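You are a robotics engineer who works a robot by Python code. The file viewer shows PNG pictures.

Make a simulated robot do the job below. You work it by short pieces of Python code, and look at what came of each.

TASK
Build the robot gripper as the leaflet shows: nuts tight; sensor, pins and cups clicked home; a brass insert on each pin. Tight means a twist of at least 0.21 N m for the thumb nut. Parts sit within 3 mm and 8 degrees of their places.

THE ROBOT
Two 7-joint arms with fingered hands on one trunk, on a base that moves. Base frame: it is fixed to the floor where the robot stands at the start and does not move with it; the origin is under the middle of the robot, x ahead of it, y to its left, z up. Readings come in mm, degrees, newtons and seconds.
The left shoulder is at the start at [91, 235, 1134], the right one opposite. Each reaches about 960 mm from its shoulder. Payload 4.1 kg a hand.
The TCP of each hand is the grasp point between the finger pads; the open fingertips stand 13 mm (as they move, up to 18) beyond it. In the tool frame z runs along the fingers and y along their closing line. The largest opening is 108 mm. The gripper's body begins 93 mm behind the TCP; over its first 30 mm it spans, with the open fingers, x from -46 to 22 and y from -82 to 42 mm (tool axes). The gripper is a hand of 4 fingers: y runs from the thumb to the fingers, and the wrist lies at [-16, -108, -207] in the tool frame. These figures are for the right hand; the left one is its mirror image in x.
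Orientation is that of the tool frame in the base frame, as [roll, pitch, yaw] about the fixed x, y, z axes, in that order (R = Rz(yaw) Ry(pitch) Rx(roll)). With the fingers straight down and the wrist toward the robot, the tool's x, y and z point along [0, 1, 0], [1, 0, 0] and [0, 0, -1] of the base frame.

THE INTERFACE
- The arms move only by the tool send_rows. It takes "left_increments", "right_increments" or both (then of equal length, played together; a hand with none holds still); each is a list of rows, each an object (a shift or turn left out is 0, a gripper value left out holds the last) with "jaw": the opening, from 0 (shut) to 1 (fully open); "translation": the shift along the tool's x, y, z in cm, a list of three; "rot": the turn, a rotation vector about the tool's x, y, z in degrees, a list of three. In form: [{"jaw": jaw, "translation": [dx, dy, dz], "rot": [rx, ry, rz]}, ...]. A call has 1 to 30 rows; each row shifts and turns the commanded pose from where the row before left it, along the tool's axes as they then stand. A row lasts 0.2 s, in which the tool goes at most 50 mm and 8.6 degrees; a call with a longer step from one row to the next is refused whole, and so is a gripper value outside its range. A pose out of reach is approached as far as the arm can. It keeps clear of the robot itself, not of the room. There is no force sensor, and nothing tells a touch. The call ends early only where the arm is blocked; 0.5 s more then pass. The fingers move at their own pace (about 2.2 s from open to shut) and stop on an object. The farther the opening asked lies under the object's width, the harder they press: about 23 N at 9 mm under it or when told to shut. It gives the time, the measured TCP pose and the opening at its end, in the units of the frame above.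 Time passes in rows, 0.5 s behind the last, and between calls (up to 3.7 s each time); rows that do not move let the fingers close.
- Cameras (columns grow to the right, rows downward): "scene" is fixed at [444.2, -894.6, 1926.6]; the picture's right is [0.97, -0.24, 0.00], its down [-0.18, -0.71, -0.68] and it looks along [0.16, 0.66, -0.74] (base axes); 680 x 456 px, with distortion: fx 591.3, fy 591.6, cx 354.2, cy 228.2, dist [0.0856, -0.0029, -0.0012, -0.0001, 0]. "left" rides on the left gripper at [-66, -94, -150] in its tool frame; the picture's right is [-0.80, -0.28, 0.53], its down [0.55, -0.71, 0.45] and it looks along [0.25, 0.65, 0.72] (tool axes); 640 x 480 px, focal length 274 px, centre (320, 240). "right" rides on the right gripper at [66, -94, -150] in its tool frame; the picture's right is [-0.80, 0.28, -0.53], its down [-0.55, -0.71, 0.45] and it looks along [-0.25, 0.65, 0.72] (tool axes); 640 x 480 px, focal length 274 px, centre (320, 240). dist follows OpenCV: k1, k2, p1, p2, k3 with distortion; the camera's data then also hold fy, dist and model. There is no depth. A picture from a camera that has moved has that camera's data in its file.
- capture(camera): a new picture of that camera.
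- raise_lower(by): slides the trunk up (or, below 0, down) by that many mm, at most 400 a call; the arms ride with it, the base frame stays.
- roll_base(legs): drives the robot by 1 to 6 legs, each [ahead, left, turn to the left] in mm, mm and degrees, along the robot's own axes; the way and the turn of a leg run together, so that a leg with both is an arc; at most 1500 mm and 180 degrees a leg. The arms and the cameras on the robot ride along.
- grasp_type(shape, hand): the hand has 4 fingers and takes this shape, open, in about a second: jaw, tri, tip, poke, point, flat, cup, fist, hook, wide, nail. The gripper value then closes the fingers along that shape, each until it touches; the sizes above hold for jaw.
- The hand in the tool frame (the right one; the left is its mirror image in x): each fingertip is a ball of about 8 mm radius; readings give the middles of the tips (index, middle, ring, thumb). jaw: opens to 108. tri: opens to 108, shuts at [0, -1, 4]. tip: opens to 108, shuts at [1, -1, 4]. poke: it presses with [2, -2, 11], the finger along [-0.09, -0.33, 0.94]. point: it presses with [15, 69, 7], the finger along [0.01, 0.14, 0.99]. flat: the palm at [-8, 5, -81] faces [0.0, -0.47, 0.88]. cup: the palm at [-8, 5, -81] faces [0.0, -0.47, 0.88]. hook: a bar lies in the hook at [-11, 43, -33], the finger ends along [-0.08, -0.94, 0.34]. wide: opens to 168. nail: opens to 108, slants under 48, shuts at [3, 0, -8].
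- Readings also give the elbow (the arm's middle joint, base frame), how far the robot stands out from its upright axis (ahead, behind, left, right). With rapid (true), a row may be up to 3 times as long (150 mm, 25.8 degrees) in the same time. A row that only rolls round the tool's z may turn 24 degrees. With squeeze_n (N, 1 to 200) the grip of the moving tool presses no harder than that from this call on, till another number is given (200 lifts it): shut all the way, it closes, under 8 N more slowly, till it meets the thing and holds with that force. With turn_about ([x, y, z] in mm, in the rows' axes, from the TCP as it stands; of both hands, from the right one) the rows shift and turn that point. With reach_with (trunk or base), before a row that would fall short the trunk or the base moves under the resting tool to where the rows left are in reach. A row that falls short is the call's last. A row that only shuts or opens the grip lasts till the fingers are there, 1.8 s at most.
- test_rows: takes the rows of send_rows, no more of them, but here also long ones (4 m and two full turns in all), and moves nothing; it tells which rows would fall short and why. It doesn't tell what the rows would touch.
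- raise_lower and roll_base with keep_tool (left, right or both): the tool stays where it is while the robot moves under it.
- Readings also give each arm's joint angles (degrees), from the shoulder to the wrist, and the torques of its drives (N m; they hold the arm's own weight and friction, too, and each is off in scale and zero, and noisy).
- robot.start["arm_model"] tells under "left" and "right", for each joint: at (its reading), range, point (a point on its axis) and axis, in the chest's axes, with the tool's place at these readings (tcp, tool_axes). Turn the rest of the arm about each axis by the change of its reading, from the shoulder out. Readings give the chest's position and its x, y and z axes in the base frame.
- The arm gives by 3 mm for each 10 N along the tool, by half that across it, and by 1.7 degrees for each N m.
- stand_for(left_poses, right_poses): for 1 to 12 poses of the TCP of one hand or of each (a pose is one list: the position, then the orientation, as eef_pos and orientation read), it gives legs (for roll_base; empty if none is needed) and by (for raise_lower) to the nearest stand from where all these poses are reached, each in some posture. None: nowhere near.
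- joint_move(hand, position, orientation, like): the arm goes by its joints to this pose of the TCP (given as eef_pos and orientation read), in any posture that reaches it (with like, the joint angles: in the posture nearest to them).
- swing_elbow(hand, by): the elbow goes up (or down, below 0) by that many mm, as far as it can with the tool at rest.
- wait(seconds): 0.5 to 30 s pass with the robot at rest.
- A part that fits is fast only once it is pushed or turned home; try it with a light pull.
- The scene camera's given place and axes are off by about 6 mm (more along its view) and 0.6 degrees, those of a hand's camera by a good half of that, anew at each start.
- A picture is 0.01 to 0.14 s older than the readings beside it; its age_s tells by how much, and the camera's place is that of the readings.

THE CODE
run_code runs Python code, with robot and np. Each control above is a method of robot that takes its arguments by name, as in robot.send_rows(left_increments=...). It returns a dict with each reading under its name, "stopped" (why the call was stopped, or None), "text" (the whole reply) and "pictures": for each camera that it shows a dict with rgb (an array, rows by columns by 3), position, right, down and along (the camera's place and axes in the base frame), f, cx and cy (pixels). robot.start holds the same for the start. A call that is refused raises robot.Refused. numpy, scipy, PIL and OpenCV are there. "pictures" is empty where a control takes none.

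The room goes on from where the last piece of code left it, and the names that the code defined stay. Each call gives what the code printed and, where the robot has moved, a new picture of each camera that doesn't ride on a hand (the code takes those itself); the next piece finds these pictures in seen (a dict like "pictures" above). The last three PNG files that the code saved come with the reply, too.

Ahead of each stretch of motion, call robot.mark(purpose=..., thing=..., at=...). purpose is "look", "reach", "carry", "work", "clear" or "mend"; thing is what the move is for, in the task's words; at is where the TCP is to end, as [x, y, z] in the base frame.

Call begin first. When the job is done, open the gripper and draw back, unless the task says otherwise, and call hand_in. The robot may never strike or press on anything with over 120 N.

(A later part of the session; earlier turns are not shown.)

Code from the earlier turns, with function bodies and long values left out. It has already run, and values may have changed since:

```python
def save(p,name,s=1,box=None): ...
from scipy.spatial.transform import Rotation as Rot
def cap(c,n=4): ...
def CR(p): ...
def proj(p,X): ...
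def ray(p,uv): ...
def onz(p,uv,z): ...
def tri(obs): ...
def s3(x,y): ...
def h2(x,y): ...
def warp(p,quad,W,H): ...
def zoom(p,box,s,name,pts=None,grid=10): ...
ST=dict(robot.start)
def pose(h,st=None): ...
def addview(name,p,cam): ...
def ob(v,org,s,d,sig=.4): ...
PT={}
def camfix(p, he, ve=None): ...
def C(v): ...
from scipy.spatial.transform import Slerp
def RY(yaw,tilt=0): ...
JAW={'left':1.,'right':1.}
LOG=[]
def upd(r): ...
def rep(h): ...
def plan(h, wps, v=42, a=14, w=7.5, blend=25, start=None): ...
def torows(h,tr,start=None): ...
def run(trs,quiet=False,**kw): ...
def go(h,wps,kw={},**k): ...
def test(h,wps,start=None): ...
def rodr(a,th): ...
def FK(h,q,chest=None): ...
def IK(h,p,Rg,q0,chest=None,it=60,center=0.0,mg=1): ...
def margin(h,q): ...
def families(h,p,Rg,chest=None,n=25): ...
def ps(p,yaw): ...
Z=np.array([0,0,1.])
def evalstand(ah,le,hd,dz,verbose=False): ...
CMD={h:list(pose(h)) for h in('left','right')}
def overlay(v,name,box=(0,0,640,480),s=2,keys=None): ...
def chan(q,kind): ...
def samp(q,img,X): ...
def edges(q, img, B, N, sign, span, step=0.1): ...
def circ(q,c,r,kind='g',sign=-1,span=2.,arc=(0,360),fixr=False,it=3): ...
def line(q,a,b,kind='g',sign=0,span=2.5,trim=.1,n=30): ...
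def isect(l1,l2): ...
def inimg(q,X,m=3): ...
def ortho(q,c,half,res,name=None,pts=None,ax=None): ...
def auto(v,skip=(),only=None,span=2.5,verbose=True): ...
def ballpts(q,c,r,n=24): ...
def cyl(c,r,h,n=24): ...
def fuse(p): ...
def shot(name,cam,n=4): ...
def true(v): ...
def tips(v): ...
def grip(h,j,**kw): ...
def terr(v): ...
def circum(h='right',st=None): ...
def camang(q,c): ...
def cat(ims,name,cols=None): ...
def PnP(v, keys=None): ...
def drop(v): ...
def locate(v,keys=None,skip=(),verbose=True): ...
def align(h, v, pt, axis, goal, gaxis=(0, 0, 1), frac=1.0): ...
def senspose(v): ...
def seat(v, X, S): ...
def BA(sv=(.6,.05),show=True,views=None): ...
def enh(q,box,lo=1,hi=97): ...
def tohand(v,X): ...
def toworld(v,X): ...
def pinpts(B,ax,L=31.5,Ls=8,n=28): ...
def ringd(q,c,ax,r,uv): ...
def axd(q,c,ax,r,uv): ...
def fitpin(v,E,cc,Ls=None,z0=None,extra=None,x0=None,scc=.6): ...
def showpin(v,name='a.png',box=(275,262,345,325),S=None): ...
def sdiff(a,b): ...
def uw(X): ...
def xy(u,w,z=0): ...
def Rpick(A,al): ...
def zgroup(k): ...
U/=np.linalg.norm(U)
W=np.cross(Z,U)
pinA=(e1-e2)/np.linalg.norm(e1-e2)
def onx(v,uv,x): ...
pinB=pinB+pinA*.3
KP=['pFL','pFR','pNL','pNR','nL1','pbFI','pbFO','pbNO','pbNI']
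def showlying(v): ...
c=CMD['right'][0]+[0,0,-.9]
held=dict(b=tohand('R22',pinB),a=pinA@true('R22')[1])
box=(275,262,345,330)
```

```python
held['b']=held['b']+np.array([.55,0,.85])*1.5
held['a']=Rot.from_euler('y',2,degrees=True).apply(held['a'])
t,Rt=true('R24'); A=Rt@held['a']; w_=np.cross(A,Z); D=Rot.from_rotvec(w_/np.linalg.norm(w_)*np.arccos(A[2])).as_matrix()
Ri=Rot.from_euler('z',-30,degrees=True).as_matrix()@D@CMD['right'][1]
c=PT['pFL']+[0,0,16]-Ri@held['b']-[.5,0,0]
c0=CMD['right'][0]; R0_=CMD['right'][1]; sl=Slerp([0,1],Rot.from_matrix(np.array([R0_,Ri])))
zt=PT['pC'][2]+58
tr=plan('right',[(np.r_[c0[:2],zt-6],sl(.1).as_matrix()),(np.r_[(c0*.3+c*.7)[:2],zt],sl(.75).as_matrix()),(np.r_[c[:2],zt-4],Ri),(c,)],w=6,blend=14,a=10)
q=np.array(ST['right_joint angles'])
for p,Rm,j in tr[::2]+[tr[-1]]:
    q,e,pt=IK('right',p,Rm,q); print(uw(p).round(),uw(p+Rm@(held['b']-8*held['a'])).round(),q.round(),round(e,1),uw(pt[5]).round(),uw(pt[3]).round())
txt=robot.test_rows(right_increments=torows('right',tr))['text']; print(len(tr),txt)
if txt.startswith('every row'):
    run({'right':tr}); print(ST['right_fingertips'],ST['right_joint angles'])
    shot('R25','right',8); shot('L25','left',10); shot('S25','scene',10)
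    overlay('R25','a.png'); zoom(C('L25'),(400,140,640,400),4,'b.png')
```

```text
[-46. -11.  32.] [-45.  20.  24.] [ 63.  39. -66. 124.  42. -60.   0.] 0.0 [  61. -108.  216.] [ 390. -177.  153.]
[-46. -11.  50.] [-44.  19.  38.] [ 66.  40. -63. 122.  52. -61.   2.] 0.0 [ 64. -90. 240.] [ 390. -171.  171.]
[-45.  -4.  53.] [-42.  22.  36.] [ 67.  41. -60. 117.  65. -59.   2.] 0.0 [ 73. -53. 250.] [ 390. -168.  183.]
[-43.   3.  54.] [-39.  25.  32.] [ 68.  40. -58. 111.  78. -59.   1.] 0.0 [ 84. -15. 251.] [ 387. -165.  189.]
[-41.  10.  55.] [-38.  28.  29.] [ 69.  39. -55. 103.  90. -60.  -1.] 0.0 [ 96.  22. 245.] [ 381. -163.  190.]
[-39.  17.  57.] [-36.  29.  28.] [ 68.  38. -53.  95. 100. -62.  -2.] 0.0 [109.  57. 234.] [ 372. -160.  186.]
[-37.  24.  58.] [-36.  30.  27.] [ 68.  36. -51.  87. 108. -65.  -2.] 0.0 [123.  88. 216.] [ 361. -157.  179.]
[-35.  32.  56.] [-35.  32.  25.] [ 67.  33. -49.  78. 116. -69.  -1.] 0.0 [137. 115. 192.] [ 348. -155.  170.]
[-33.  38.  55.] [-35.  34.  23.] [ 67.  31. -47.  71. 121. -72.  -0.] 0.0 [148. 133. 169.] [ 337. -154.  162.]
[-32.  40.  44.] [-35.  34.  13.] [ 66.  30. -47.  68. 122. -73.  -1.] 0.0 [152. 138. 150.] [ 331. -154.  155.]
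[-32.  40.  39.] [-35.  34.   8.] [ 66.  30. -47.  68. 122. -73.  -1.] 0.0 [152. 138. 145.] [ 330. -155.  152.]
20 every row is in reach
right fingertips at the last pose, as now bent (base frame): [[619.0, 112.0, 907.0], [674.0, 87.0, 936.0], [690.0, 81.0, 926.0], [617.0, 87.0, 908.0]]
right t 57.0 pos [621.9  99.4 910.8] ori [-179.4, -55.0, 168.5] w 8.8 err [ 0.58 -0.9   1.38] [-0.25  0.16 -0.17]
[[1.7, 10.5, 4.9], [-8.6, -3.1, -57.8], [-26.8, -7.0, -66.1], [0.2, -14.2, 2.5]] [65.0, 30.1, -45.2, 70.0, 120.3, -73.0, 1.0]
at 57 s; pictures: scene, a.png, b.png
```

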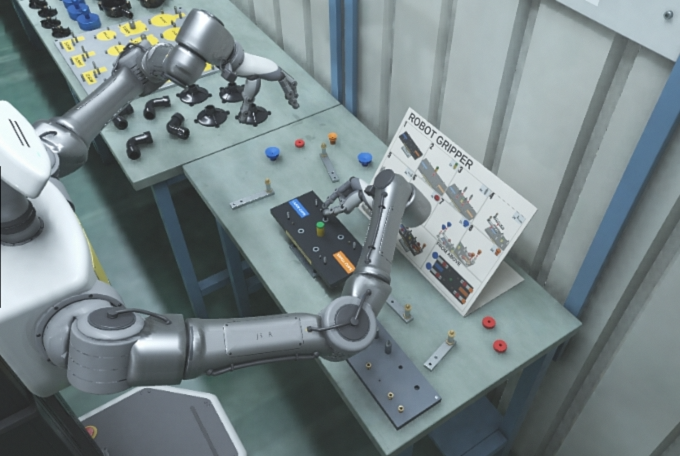

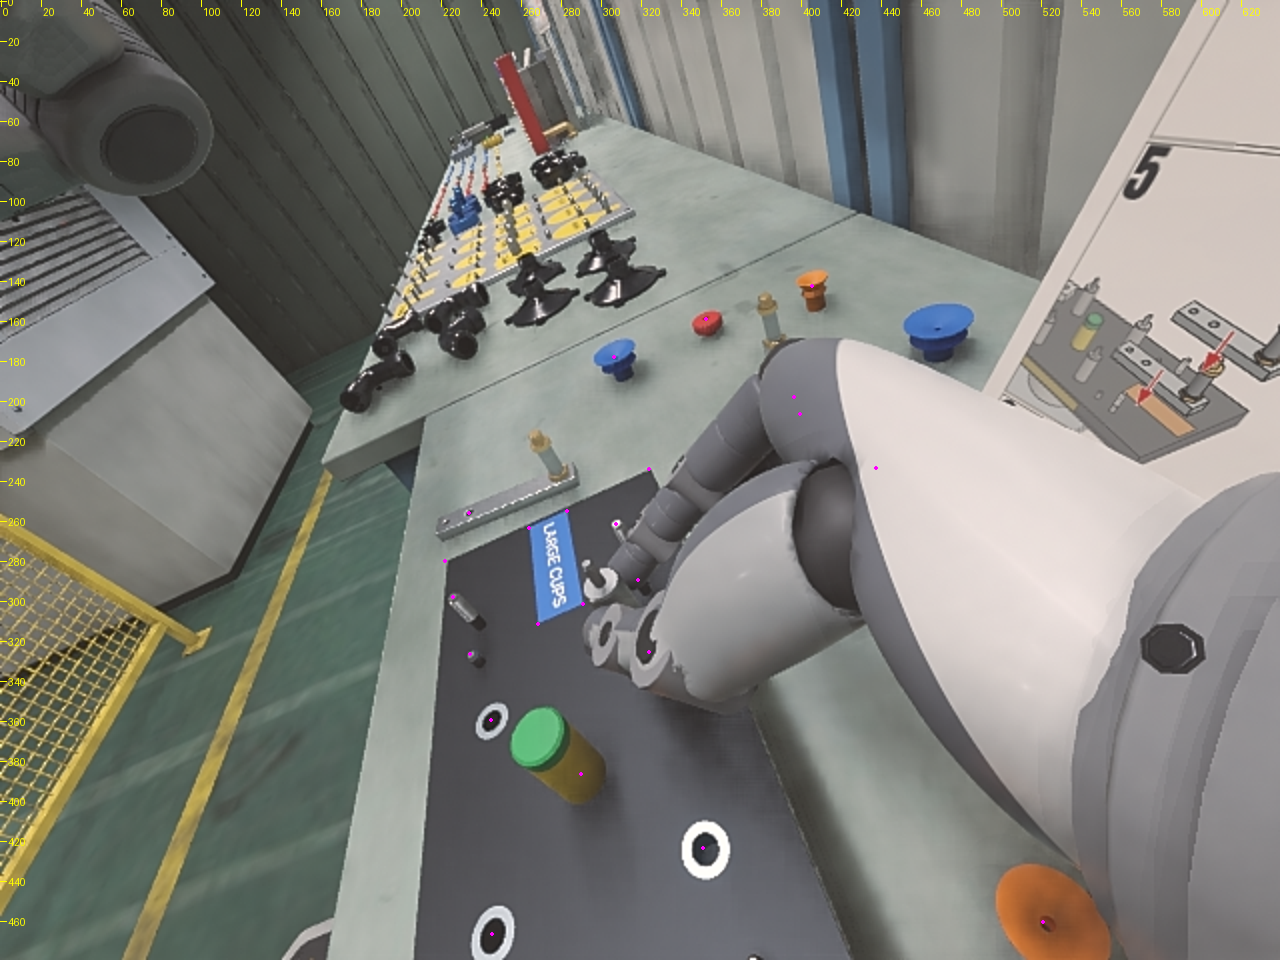

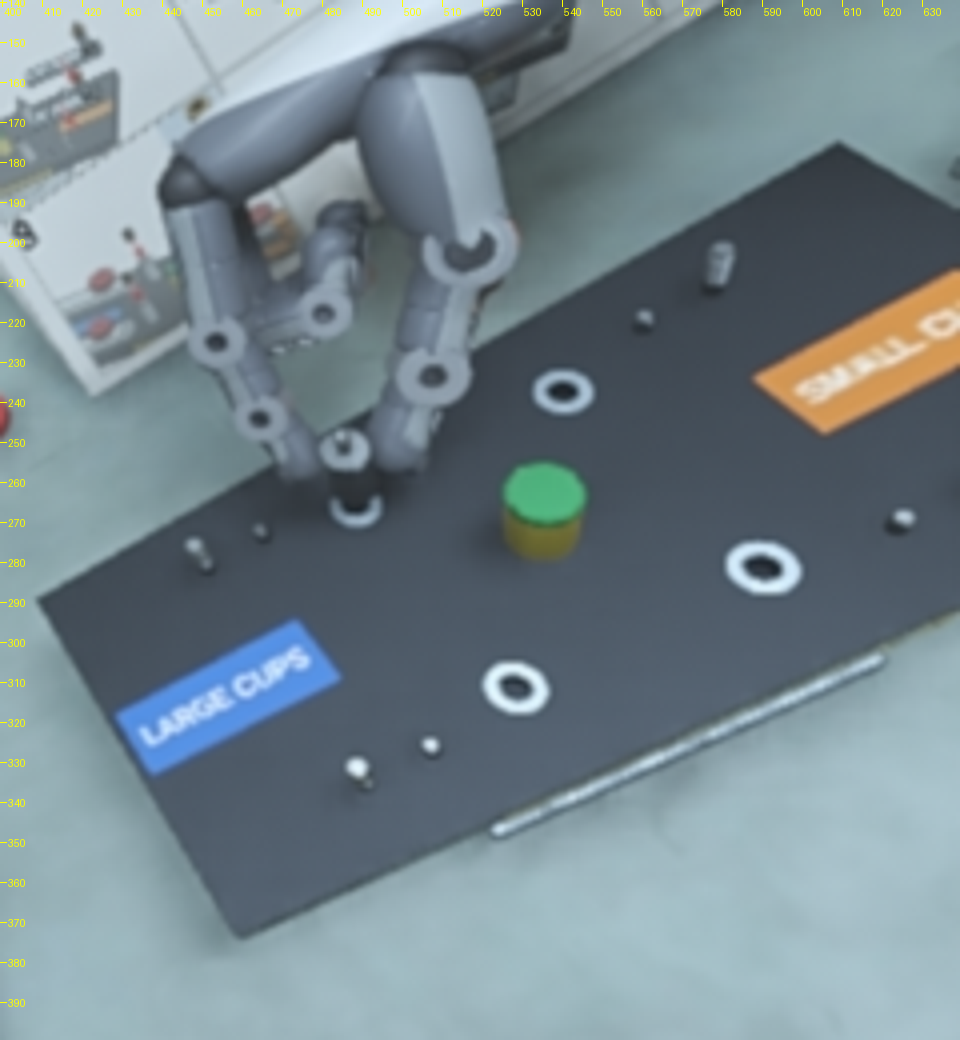

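```python
locate('R25',['pFR','pNL','pNR','pbFO','pbNO','pbNI']); locate('L25',['pFR','pNL','pNR','pbFI','pbFO','pbNO','pbNI','poFI','poNI','pcFL'])
for v in('R21','R22','R23','R24','R19'): drop(v)
BA(); print(terr('R25'),terr('R20'))
def show3(vr,vl,vs,B,A,S,name='a.png',L=30):
    ims=[]
    for v,hw,s in((vr,33,8),(vl,19,14),(vs,13,20)):
        q=C(v); c=proj(q,B+A*12); box=[int(c[0]-hw),int(c[1]-hw),int(c[0]+hw),int(c[1]+hw)]; q=enh(q,box,1,97)
        ims.append((zoom(q,box,s,None,grid=5 if hw<30 else 10),zoom(q,box,s,None,proj(q,np.r_[pinpts(B,A,L=L),cyl(S,7.3,0,12)]),grid=0)))
    cat([i[0] for i in ims]+[i[1] for i in ims],name,3)
B=toworld('R25',held['b']);A=true('R25')[1]@held['a']; print(uw(B),A@U,A@W)
show3('R25','L25','S25',B,A,PT['pFL'])
```

```text
R25 located (5, 0.09) ['pFR', 'pNL', 'pbFO', 'pbNO', 'pbNI'] true-cmd [-0.43  0.06  0.42] [-0.35  0.15 -0.16]
L25 located (10, 0.12) ['pFR', 'pNL', 'pNR', 'poFI', 'poNI', 'pbFI', 'pbFO', 'pbNO', 'pbNI', 'pcFL'] true-cmd [-0.33  3.32 -1.07] [-0.16 -0.09 -0.  ]
left [-1.32 -1.36  9.26  0.33 -0.06 -0.07] sd [0.73 0.68 0.84 0.07 0.09 0.07]
right [-2.61  1.69 -4.49  0.29  0.14 -0.01] sd [0.29 0.32 0.54 0.05 0.04 0.04]
scene [-0.3   4.63 -3.22 -0.22  0.14  0.51] sd [2.7  1.67 2.55 0.11 0.11 0.08]
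S0 None [('tC', [-0.0, -1.0])]; 
{'arm': 810.2, 'bc': 824.4, 'dot': 816.5, 'dowel': 878.0, 'ins': 828.1, 'lfBR': 804.9, 'nut': 815.8, 'oc': 821.9, 'pin': 846.7, 'plate': 870.1, 'sens': 848.8, 'stud': 893.7, 'tS': 815.4, 'tray': 815.1}
[ 0.13 -0.07  0.53] [-1.6   0.27  0.23]
[-34.72  34.14  16.94] -0.005216788503536161 0.008589890155372119
at 57 s; pictures: a.png
```

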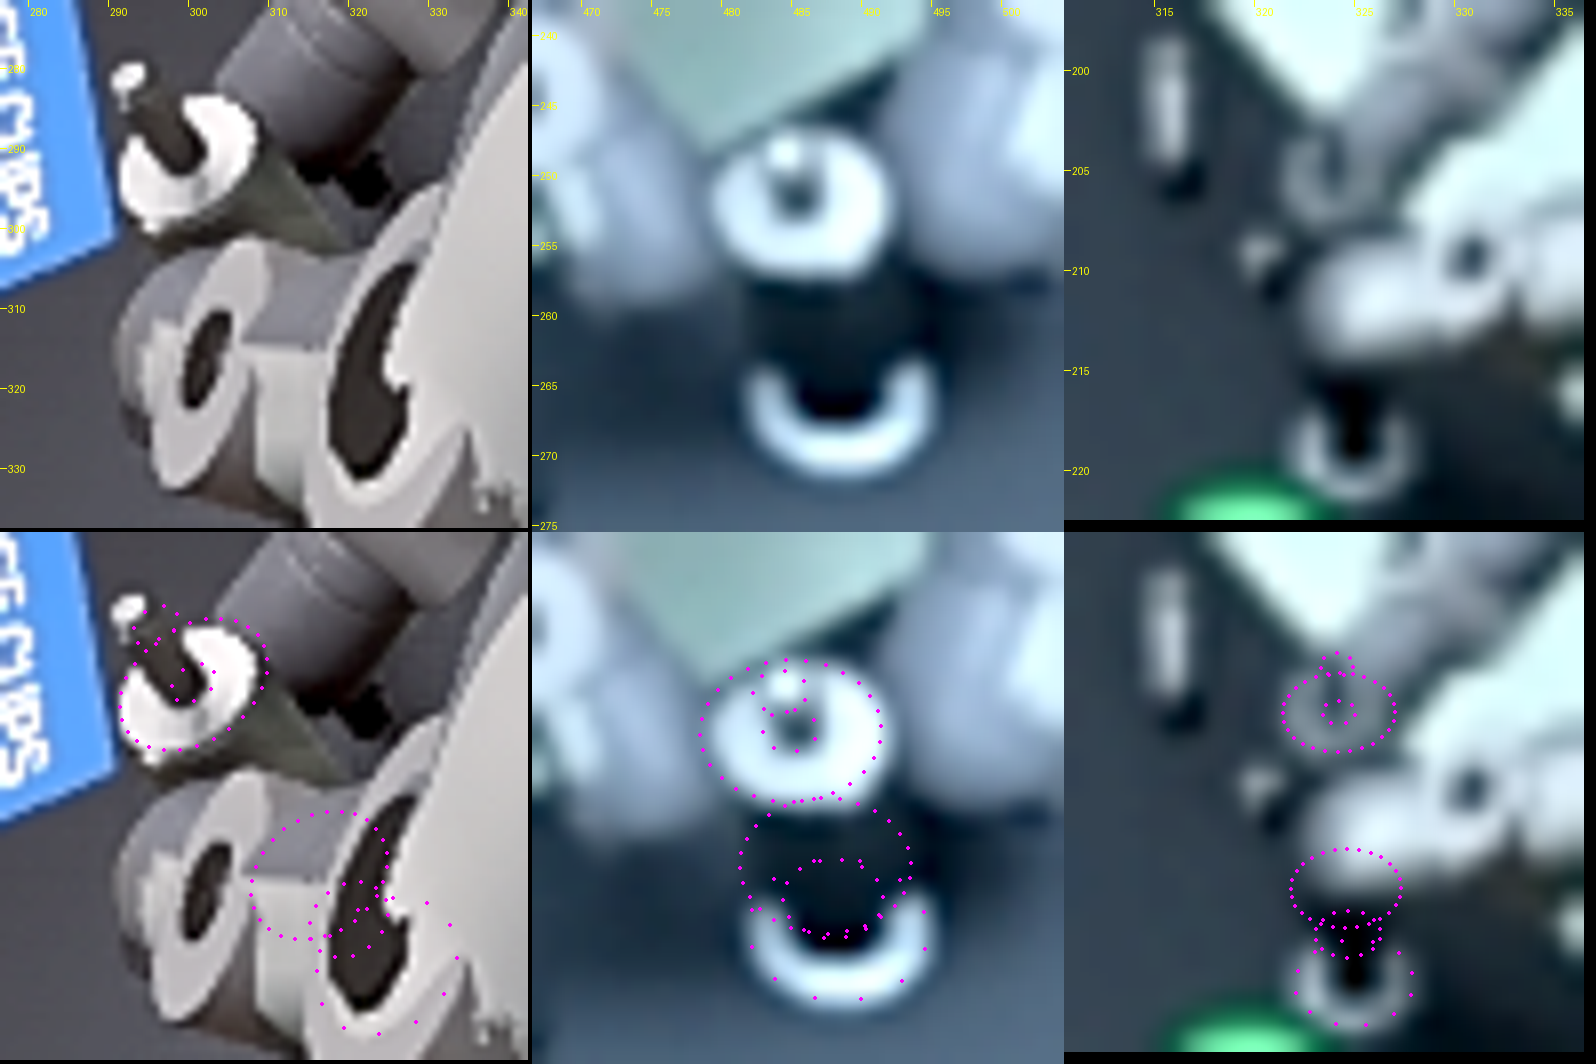

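```python
c=CMD['right'][0]-U*.3+W*.3+[0,0,-15.5]
go('right',[(c,)],v=4,a=4); print(ST['right_fingertips'])
KR=['pFR','pNL','pNR','pbFO','pbNO','pbNI']; KL=['pFR','pNL','pNR','pbFI','pbFO','pbNO','pbNI','poFI','poNI','pcFL']
shot('R26','right',6); shot('L26','left',8); shot('S26','scene',8); locate('R26',KR); locate('L26',KL,verbose=False)
B=toworld('R26',held['b']);A=true('R26')[1]@held['a']; print(uw(B),A@U,A@W)
show3('R26','L26','S26',B,A,PT['pFL'])
```

```text
right t 58.5 pos [622.2  99.9 897.6] ori [-179.5, -55.0, 168.6] w 8.0 err [ 0.7  -0.79  3.68] [-0.19  0.15 -0.15]
[[1.7, 10.5, 4.9], [-9.7, -3.3, -60.5], [-27.1, -4.4, -67.3], [-0.1, -12.8, 2.3]]
R26 located (6, 0.07) ['pFR', 'pNL', 'pNR', 'pbFO', 'pbNO', 'pbNI'] true-cmd [ 0.62 -0.34  2.64] [-0.21  0.13 -0.22]
[-34.63  34.82   3.55] -0.004420114616795714 0.008039191291952859
at 58 s; pictures: scene, a.png
```

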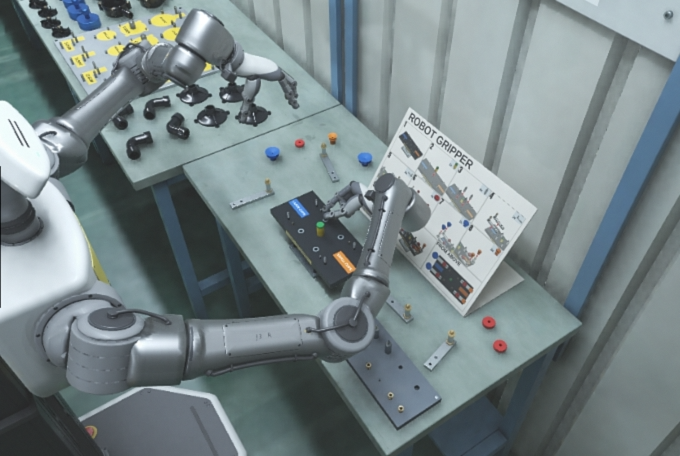

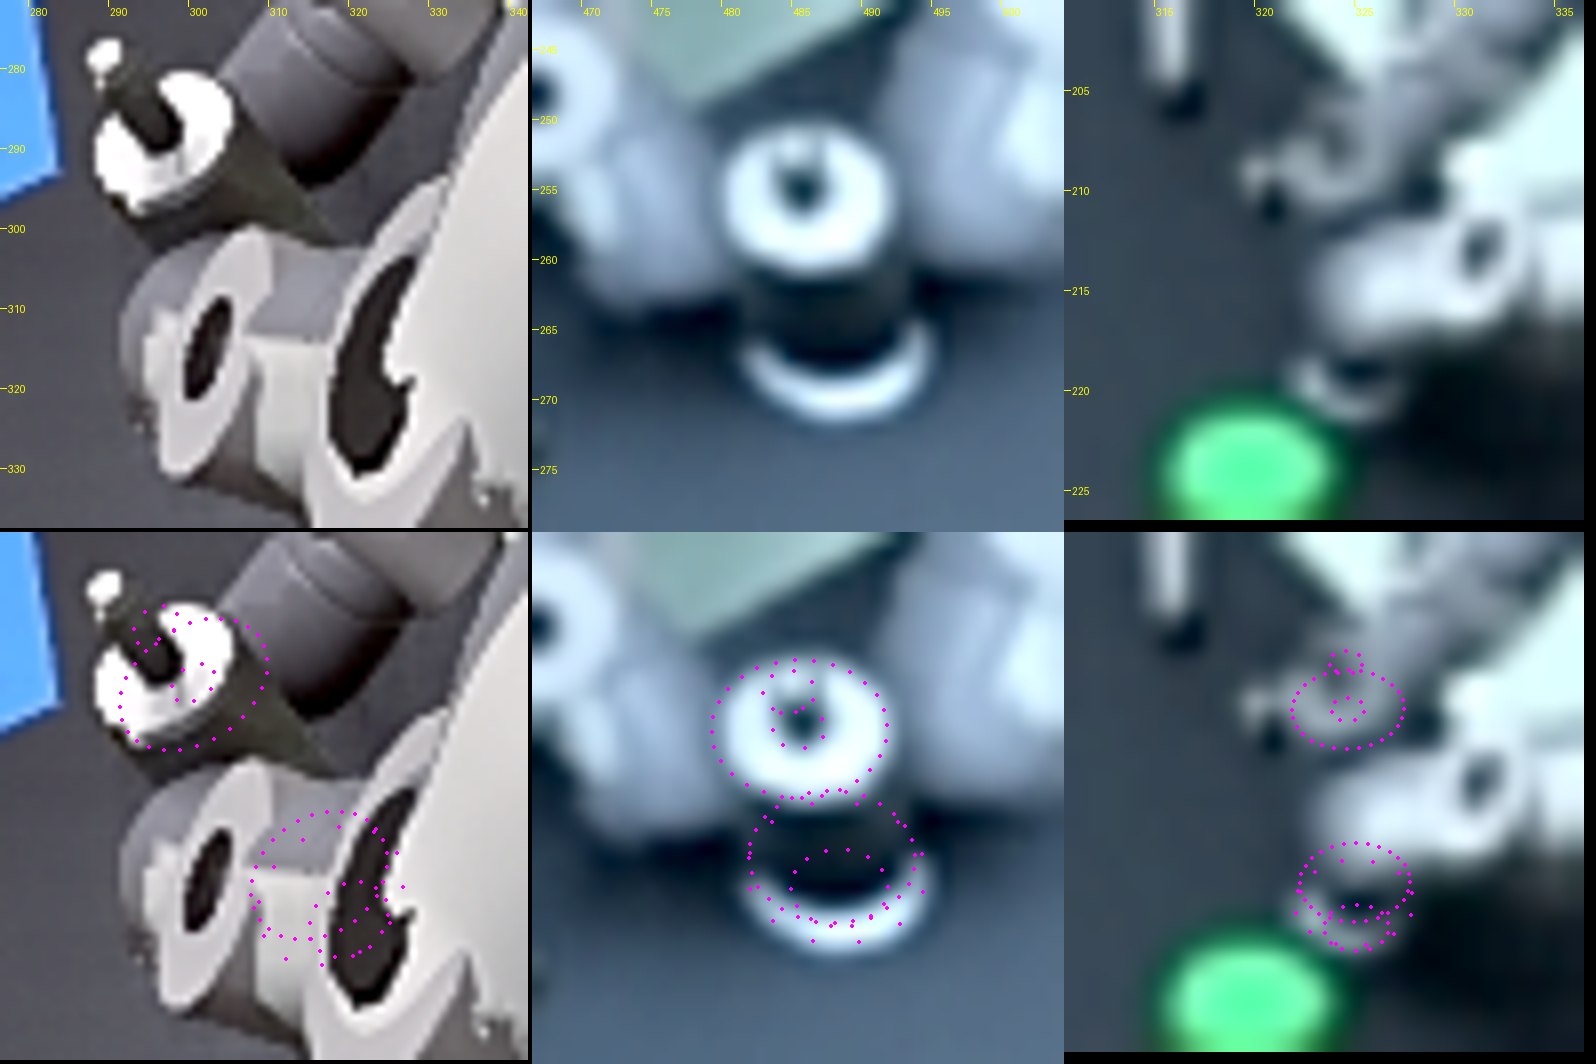

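```python
def topface(vs,guess,r=6.3,arcs=None):
    o=[]
    for v in vs:
        q=C(v); f=circ(q,guess,r,'g',-1,span=3,it=4); o.append((q,proj(q,f[0]))); 
    X,res=tri(o); o=[]
    for v in vs:
        q=C(v); f=circ(q,X,r,'g',-1,span=1.5); o.append((q,proj(q,f[0])))
    return tri(o)
for vs,g in((('R25','L25'),xy(-34.5,34,47)),(('R26','L26'),xy(-34.5,33.5,37))):
    X,res=topface(vs,g); print(vs,uw(X),res)
print(uw(tri([(C('R26'),(289.5,278.2)),(C('L26'),(485.4,251.9))])[0]),uw(tri([(C('R25'),(292.4,281.0)),(C('L25'),(484.5,248.4))])[0]))
ims=[]
for v in('L25','L26'):
    q=C(v); box=(477,252,499,274); ims.append(zoom(enh(q,box,1,70),box,24,None,proj(q,np.r_[cyl(PT['pFL'],4.25,0,16),cyl(PT['pFL'],7.3,0,16)]),grid=5))
for v in('S25','S26'):
    q=C(v); box=(318,210,332,224); ims.append(zoom(enh(q,box,1,70),box,37,None,proj(q,np.r_[cyl(PT['pFL'],4.25,0,16),cyl(PT['pFL'],7.3,0,16)]),grid=5))
cat(ims,'a.png',2)
```

```text
('R25', 'L25') [-34.54  33.54  46.97] [array([-0.1,  0.2]), array([-0.1, -0. ])]
('R26', 'L26') [-34.96  33.56  36.54] [array([-0.1,  0.1]), array([-0.1, -0. ])]
[-34.82  33.35  47.89] [-34.9   33.4   58.12]
at 58 s; pictures: a.png
```

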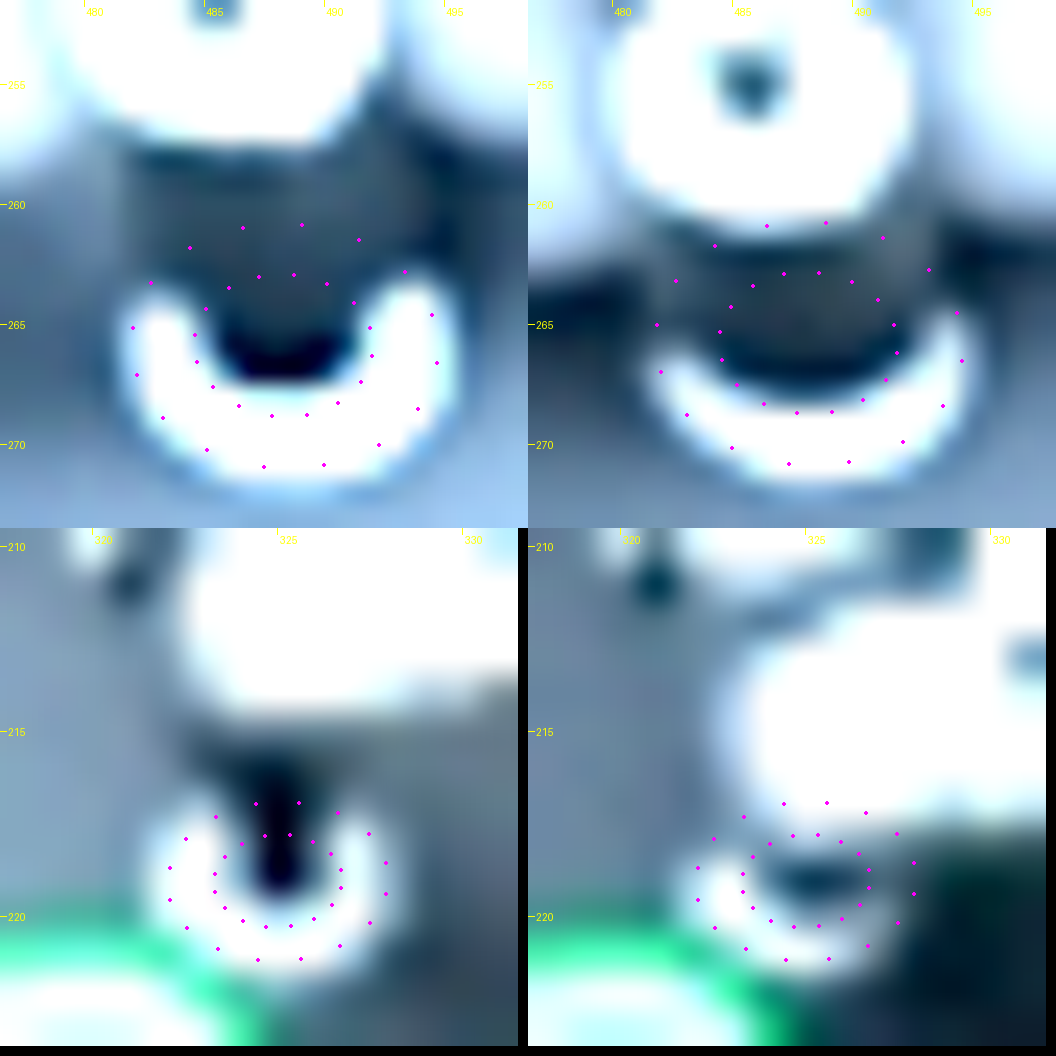

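```python
print(LOG[-2]['right_joint torques'],LOG[-1]['right_joint torques'])
robot.mark(purpose='work',thing='pin',at=(PT['pFL']+[0,0,18]).round().tolist())
grip('right',0,squeeze_n=13); rep('right')
def look27(n):
    shot('R%d'%n,'right',6); shot('L%d'%n,'left',8); shot('S%d'%n,'scene',6); locate('R%d'%n,KR); locate('L%d'%n,KL,verbose=False)
    global X
    X,res=topface(('R%d'%n,'L%d'%n),X); print('top',uw(X),res,ST['right_joint torques'])
    show3('R%d'%n,'L%d'%n,'S%d'%n,X-[0,0,30.5],Z,PT['pFL'],L=30.5)
look27(27)
```

```text
[26.94, 5.95, 8.18, 4.0, 0.51, 0.55, 0.15] [24.1, 5.44, 6.68, 2.88, -0.19, 0.1, -0.09]
grip 7.9 [[1.9, 10.2, 4.3], [-9.2, -2.2, -63.4], [-27.7, -4.9, -70.8], [-0.1, -12.8, 2.3]]
right t 59.1 pos [622.2 100.  897.3] ori [-179.5, -55.0, 168.6] w 7.9 err [ 0.7  -0.69  3.38] [-0.19  0.15 -0.15]
R27 located (6, 0.07) ['pFR', 'pNL', 'pNR', 'pbFO', 'pbNO', 'pbNI'] true-cmd [ 0.6  -0.23  2.27] [-0.23  0.14 -0.21]
top [-34.82  33.3   36.36] [array([-0.,  0.]), array([-0., -0.])] [24.28, 5.66, 6.43, 3.04, -0.02, -0.01, -0.08]
at 59 s; pictures: scene, a.png
```

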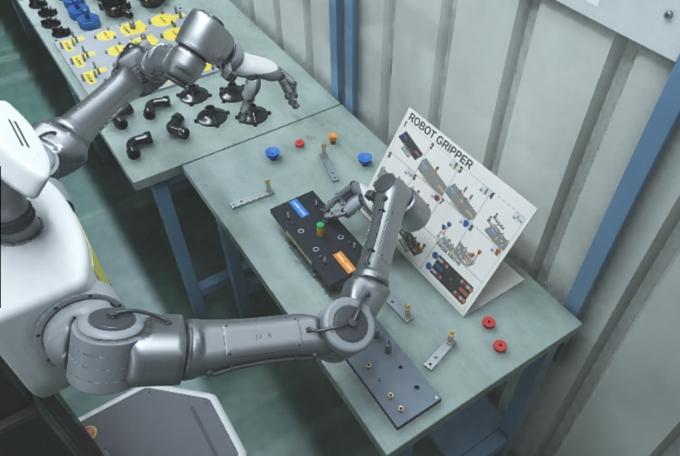

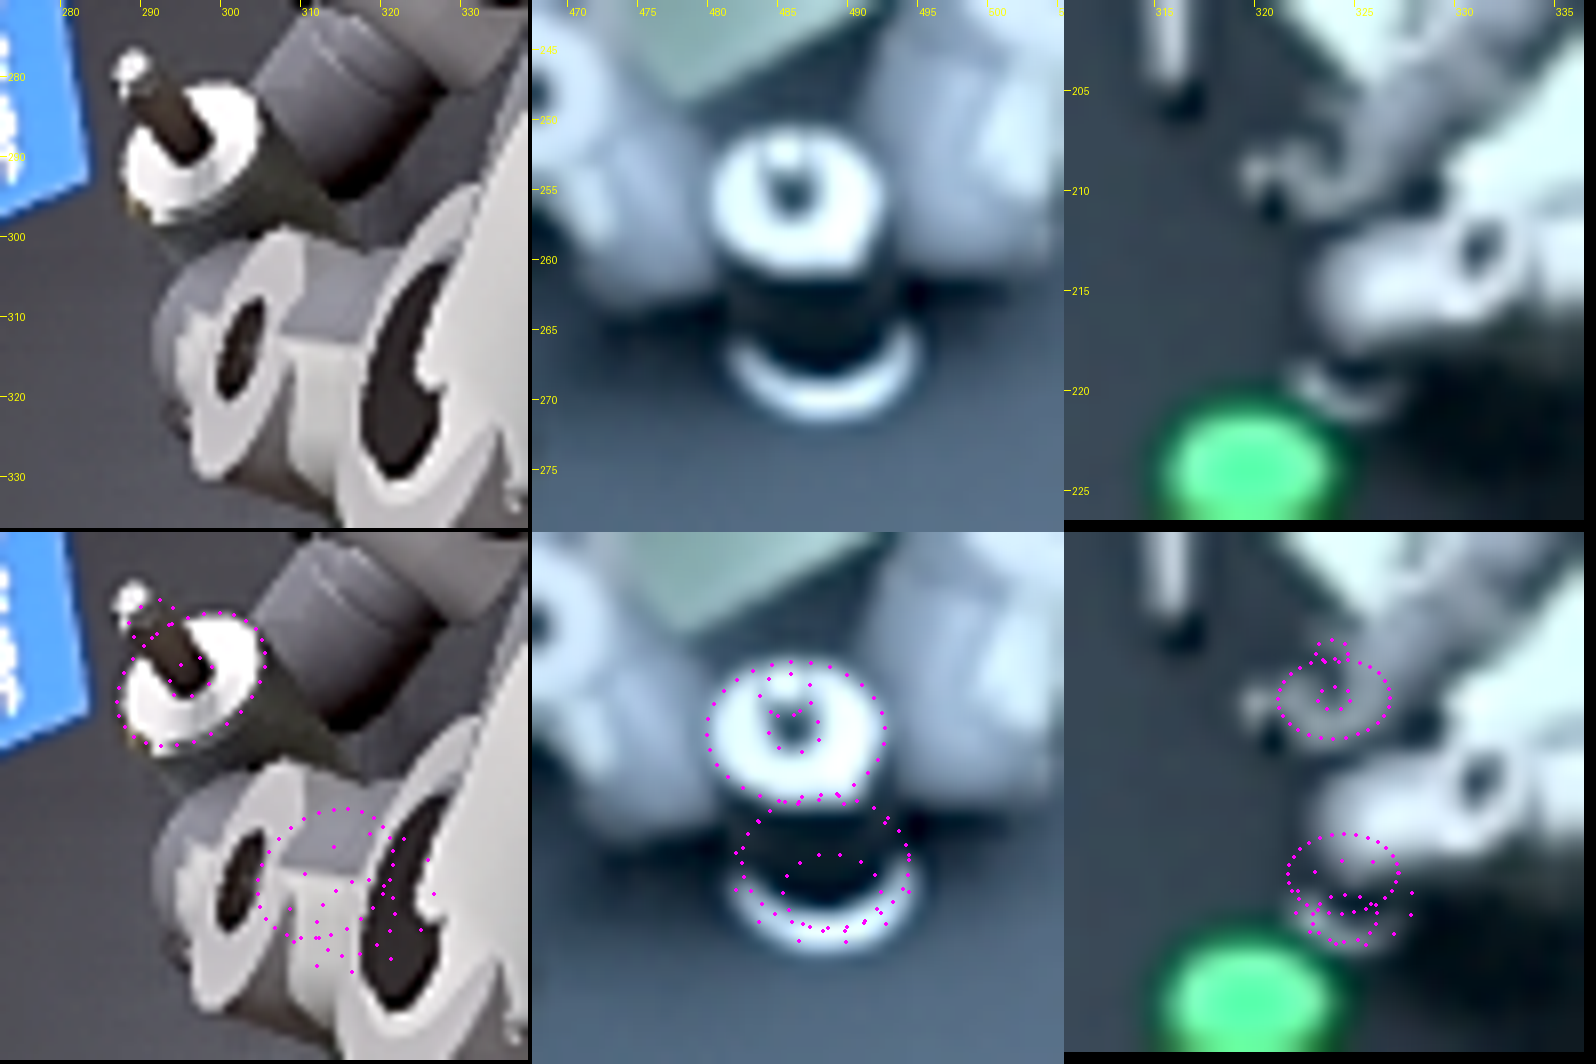

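```python
c=CMD['right'][0]+W*1.0+[0,0,-3.5]
go('right',[(c,)],v=2,a=2); print(ST['right_fingertips'])
X=X+[0,0,-2]; look27(28)
```

```text
right t 60.0 pos [624.2 100.2 894.5] ori [-180.0, -55.1, 168.9] w 7.8 err [ 1.76 -0.83  4.08] [ 0.11  0.19 -0.26]
[[1.9, 10.2, 4.3], [-9.2, -2.2, -63.4], [-27.7, -4.9, -70.8], [0.1, -11.2, 3.5]]
R28 located (6, 0.09) ['pFR', 'pNL', 'pNR', 'pbFO', 'pbNO', 'pbNI'] true-cmd [ 0.39 -0.37  3.8 ] [-0.11  0.23 -0.24]
top [-34.77  34.49  35.06] [array([-0.,  0.]), array([-0., -0.])] [21.92, 4.94, 4.97, 1.81, -0.76, -0.15, -0.33]
at 60 s; pictures: scene, a.png
```

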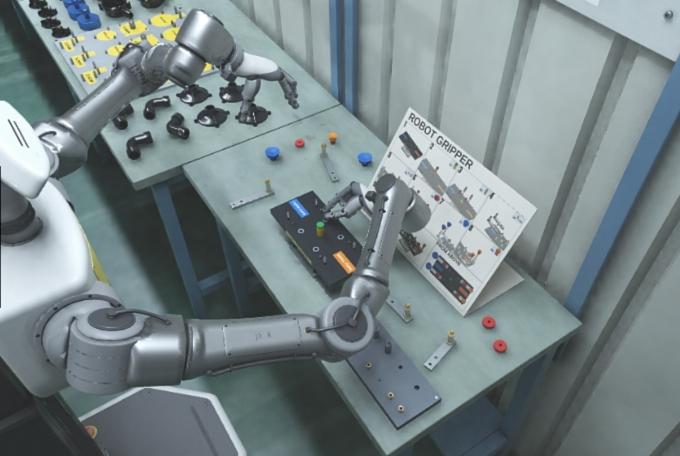

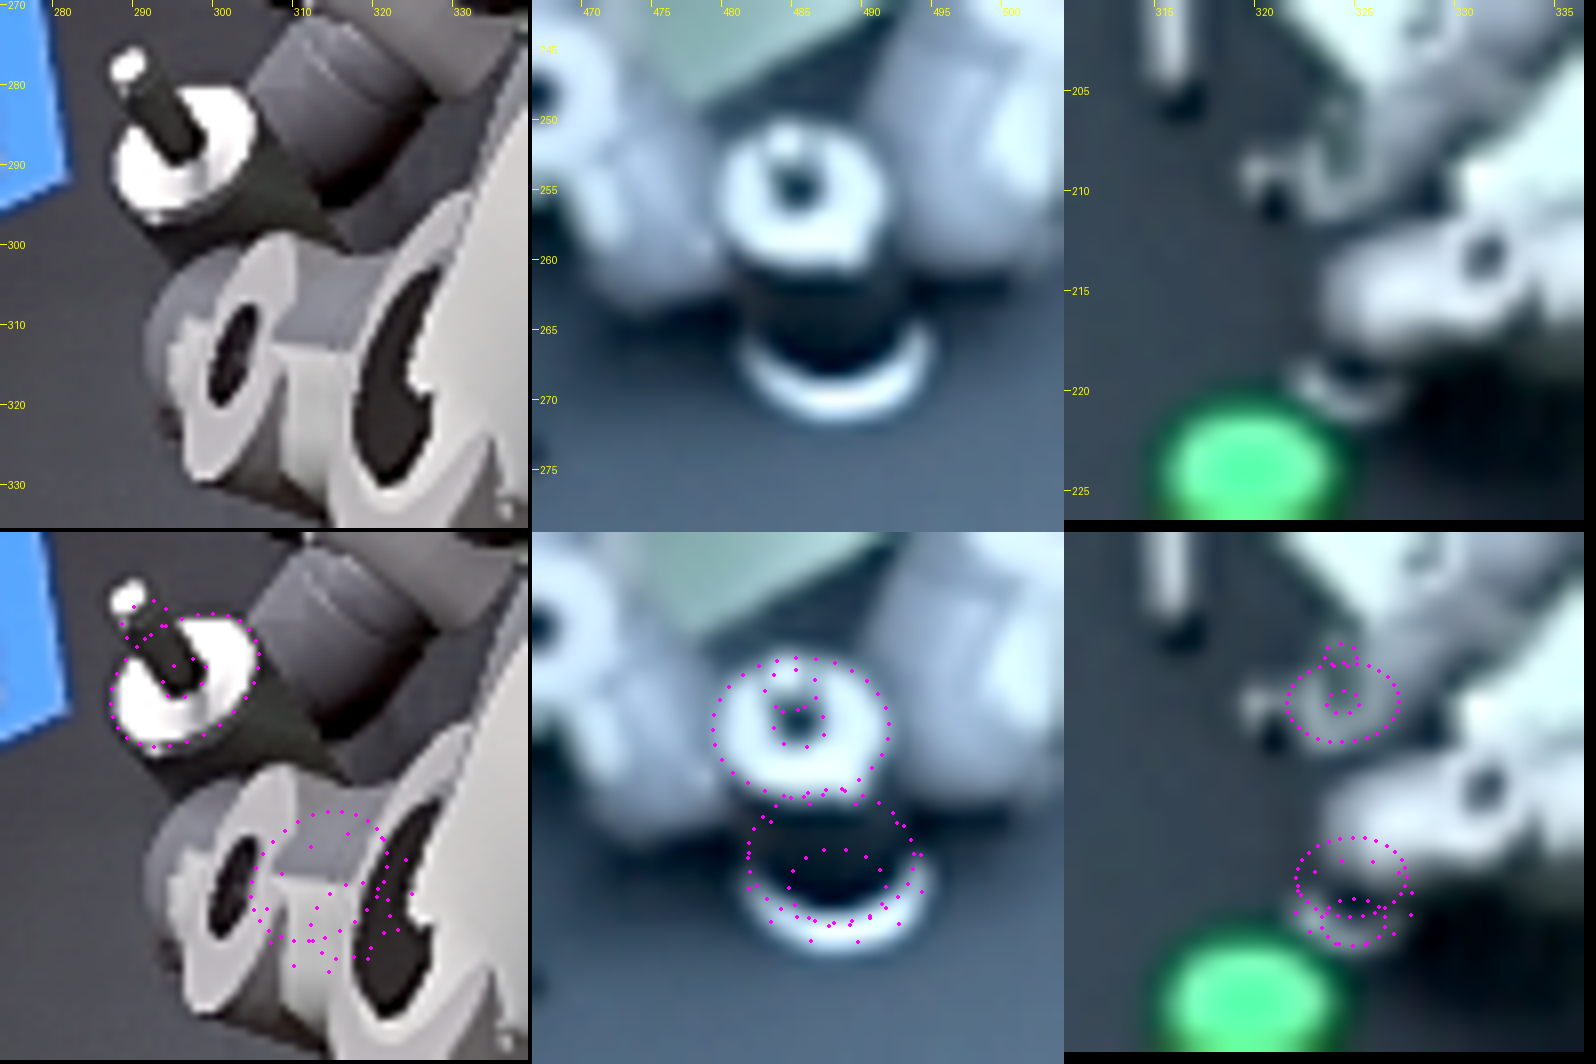

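```python
c=CMD['right'][0]+[0,0,-3.5]
go('right',[(c,)],v=2,a=2,kw=dict(squeeze_n=16)); print(ST['right_fingertips'])
X=X+[0,0,-2.5]; look27(29)
```

```text
right t 61.0 pos [622.8 101.4 889.5] ori [-179.8, -55.1, 168.7] w 6.4 err [0.36 0.37 2.58] [-0.01  0.21 -0.3 ]
[[1.3, 10.0, 4.9], [-8.4, -2.6, -64.4], [-27.7, -4.9, -70.8], [0.7, -12.2, 1.6]]
R29 located (6, 0.08) ['pFR', 'pNL', 'pNR', 'pbFO', 'pbNO', 'pbNI'] true-cmd [0.41 0.26 3.22] [-0.18  0.18 -0.22]
top [-36.49  34.34  31.29] [array([-0. ,  0.1]), array([-0., -0.])] [21.74, 4.92, 5.33, 2.69, -0.54, -0.24, -0.13]
at 61 s; pictures: scene, a.png
```

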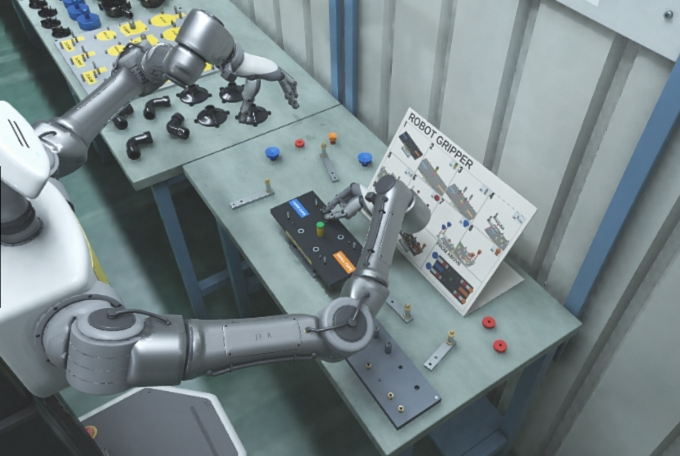

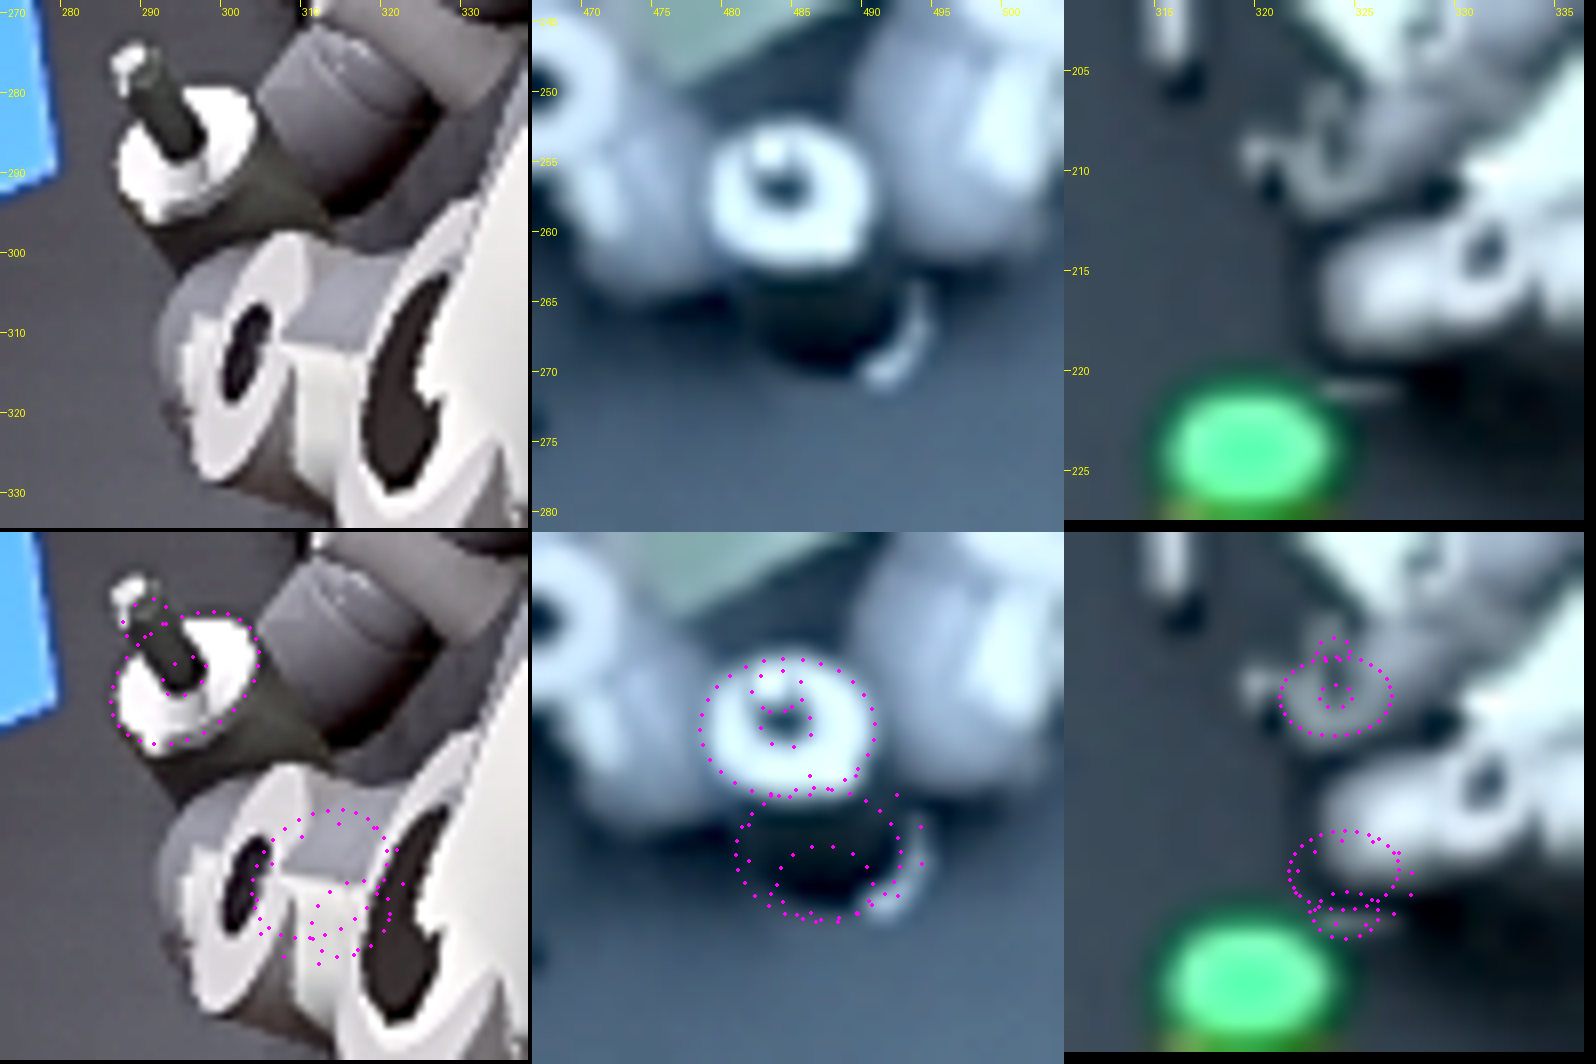

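```python
c=CMD['right'][0]+U*1.8+[0,0,-2]
go('right',[(c,)],v=1.5,a=2); print(ST['right_fingertips'])
X=X+U; look27(30)
```

```text
right t 62.1 pos [628.1  99.  886.7] ori [-179.6, -55.0, 168.4] w 7.0 err [ 5.05 -0.34  1.78] [-0.14  0.14 -0.43]
[[1.9, 5.4, 2.2], [-9.2, -2.1, -62.7], [-27.2, -5.4, -69.7], [2.5, -4.9, -0.5]]
R30 located (6, 0.08) ['pFR', 'pNL', 'pNR', 'pbFO', 'pbNO', 'pbNI'] true-cmd [ 4.34 -0.43  1.57] [-0.25  0.12 -0.41]
top [-35.52  31.51  30.34] [array([-0.,  0.]), array([-0., -0.])] [23.48, 3.01, 5.16, 4.72, 1.13, -1.22, -0.02]
at 62 s; pictures: scene, a.png
```

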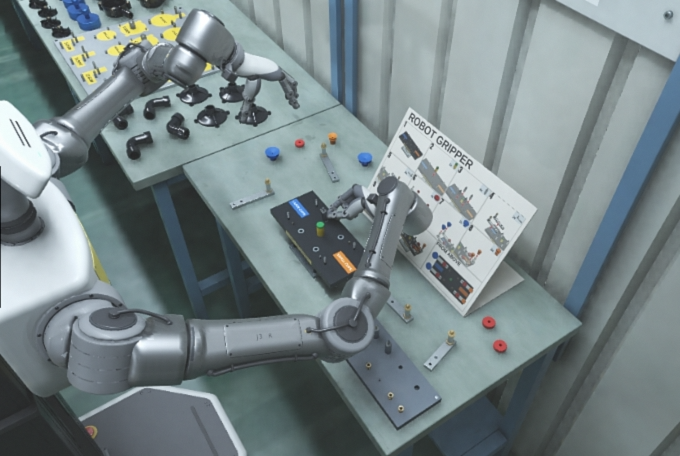

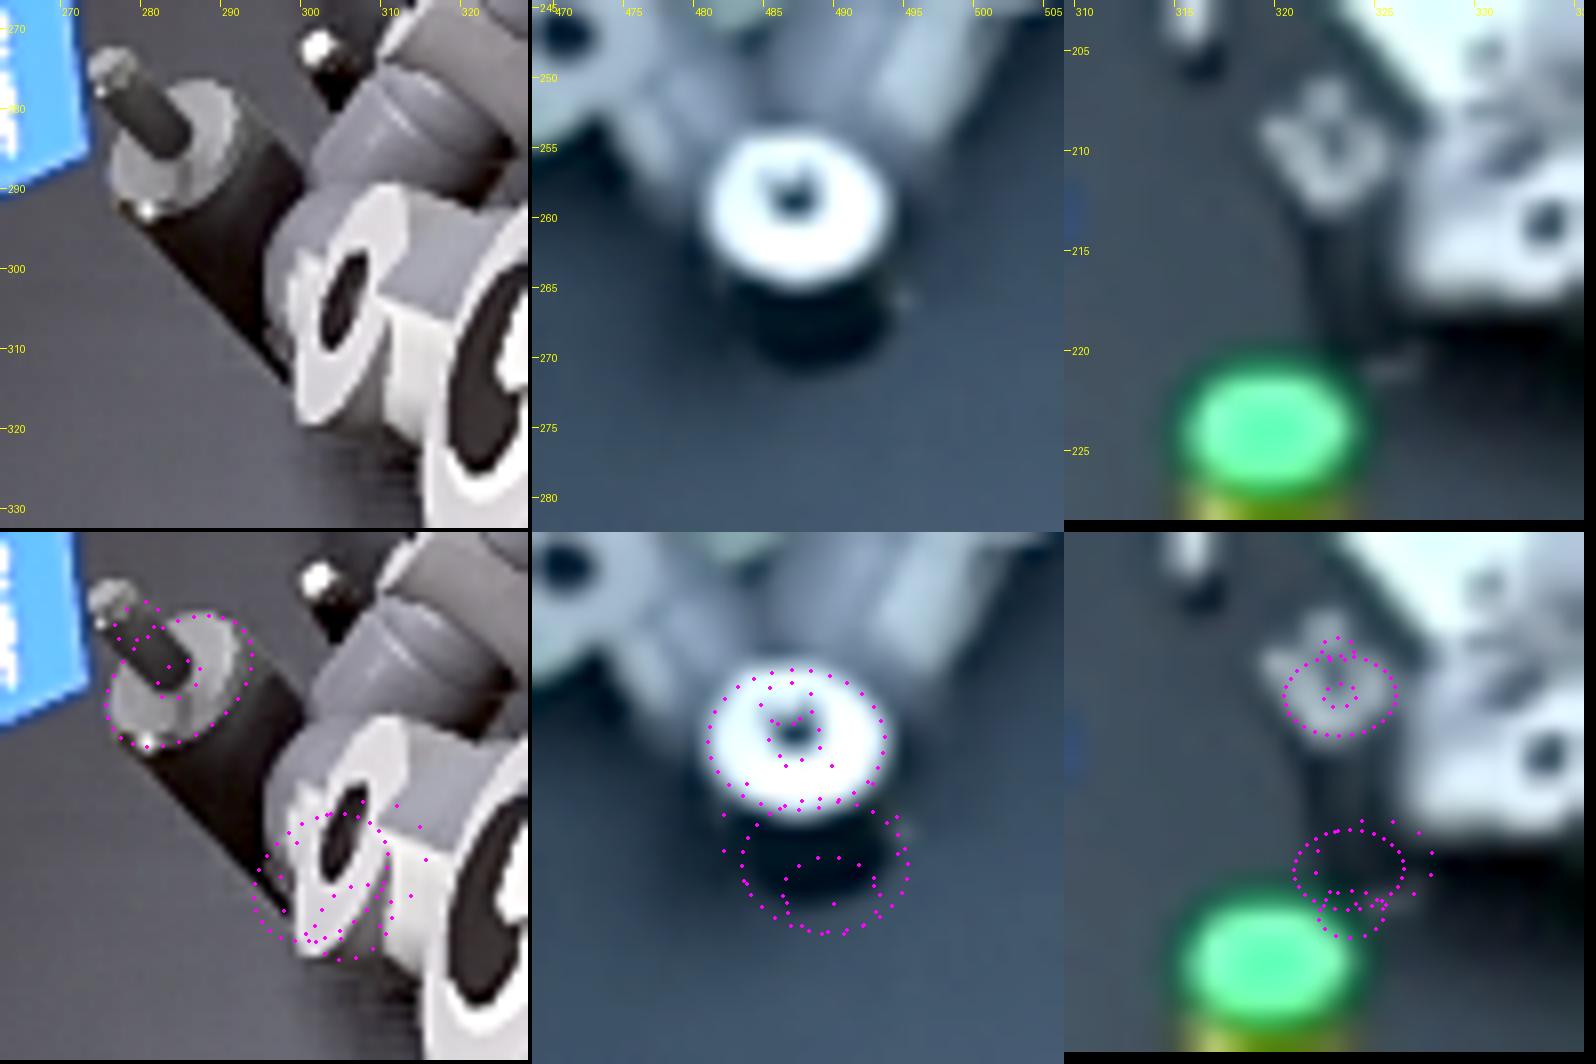

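```python
robot.mark(purpose='mend',thing='pin',at=(PT['pFL']+[0,0,20]).round().tolist())
c=CMD['right'][0]+W*3+[0,0,1.5]
run({'right':[(c,CMD['right'][1],.1),(c,CMD['right'][1],.24)]}); print(ST['right_fingertips'])
X=xy(-34.6,34,30.6); look27(31); print(uw(tips('R31')))
```

```text
right t 63.1 pos [627.   99.2 885.8] ori [-179.5, -55.1, 168.5] w 26.2 err [ 1.13 -1.17 -0.62] [-0.17  0.24 -0.25]
[[0.2, 20.7, 4.1], [-8.9, -3.7, -51.8], [-26.8, -8.1, -59.8], [-1.0, -21.4, 3.1]]
R31 located (6, 0.1) ['pFR', 'pNL', 'pNR', 'pbFO', 'pbNO', 'pbNI'] true-cmd [-0.09 -0.27 -0.23] [-0.32  0.17 -0.19]
top [-35.83  32.11  31.41] [array([-0.1,  0.1]), array([-0.1, -0. ])] [27.37, 5.45, 8.39, 3.89, 0.6, 0.44, 0.11]
[[-50.24  51.98  13.79]
 [ -3.17  83.18  38.57]
 [  9.34  95.28  28.53]
 [-13.4   31.55  13.68]]
at 63 s; pictures: scene, a.png
```

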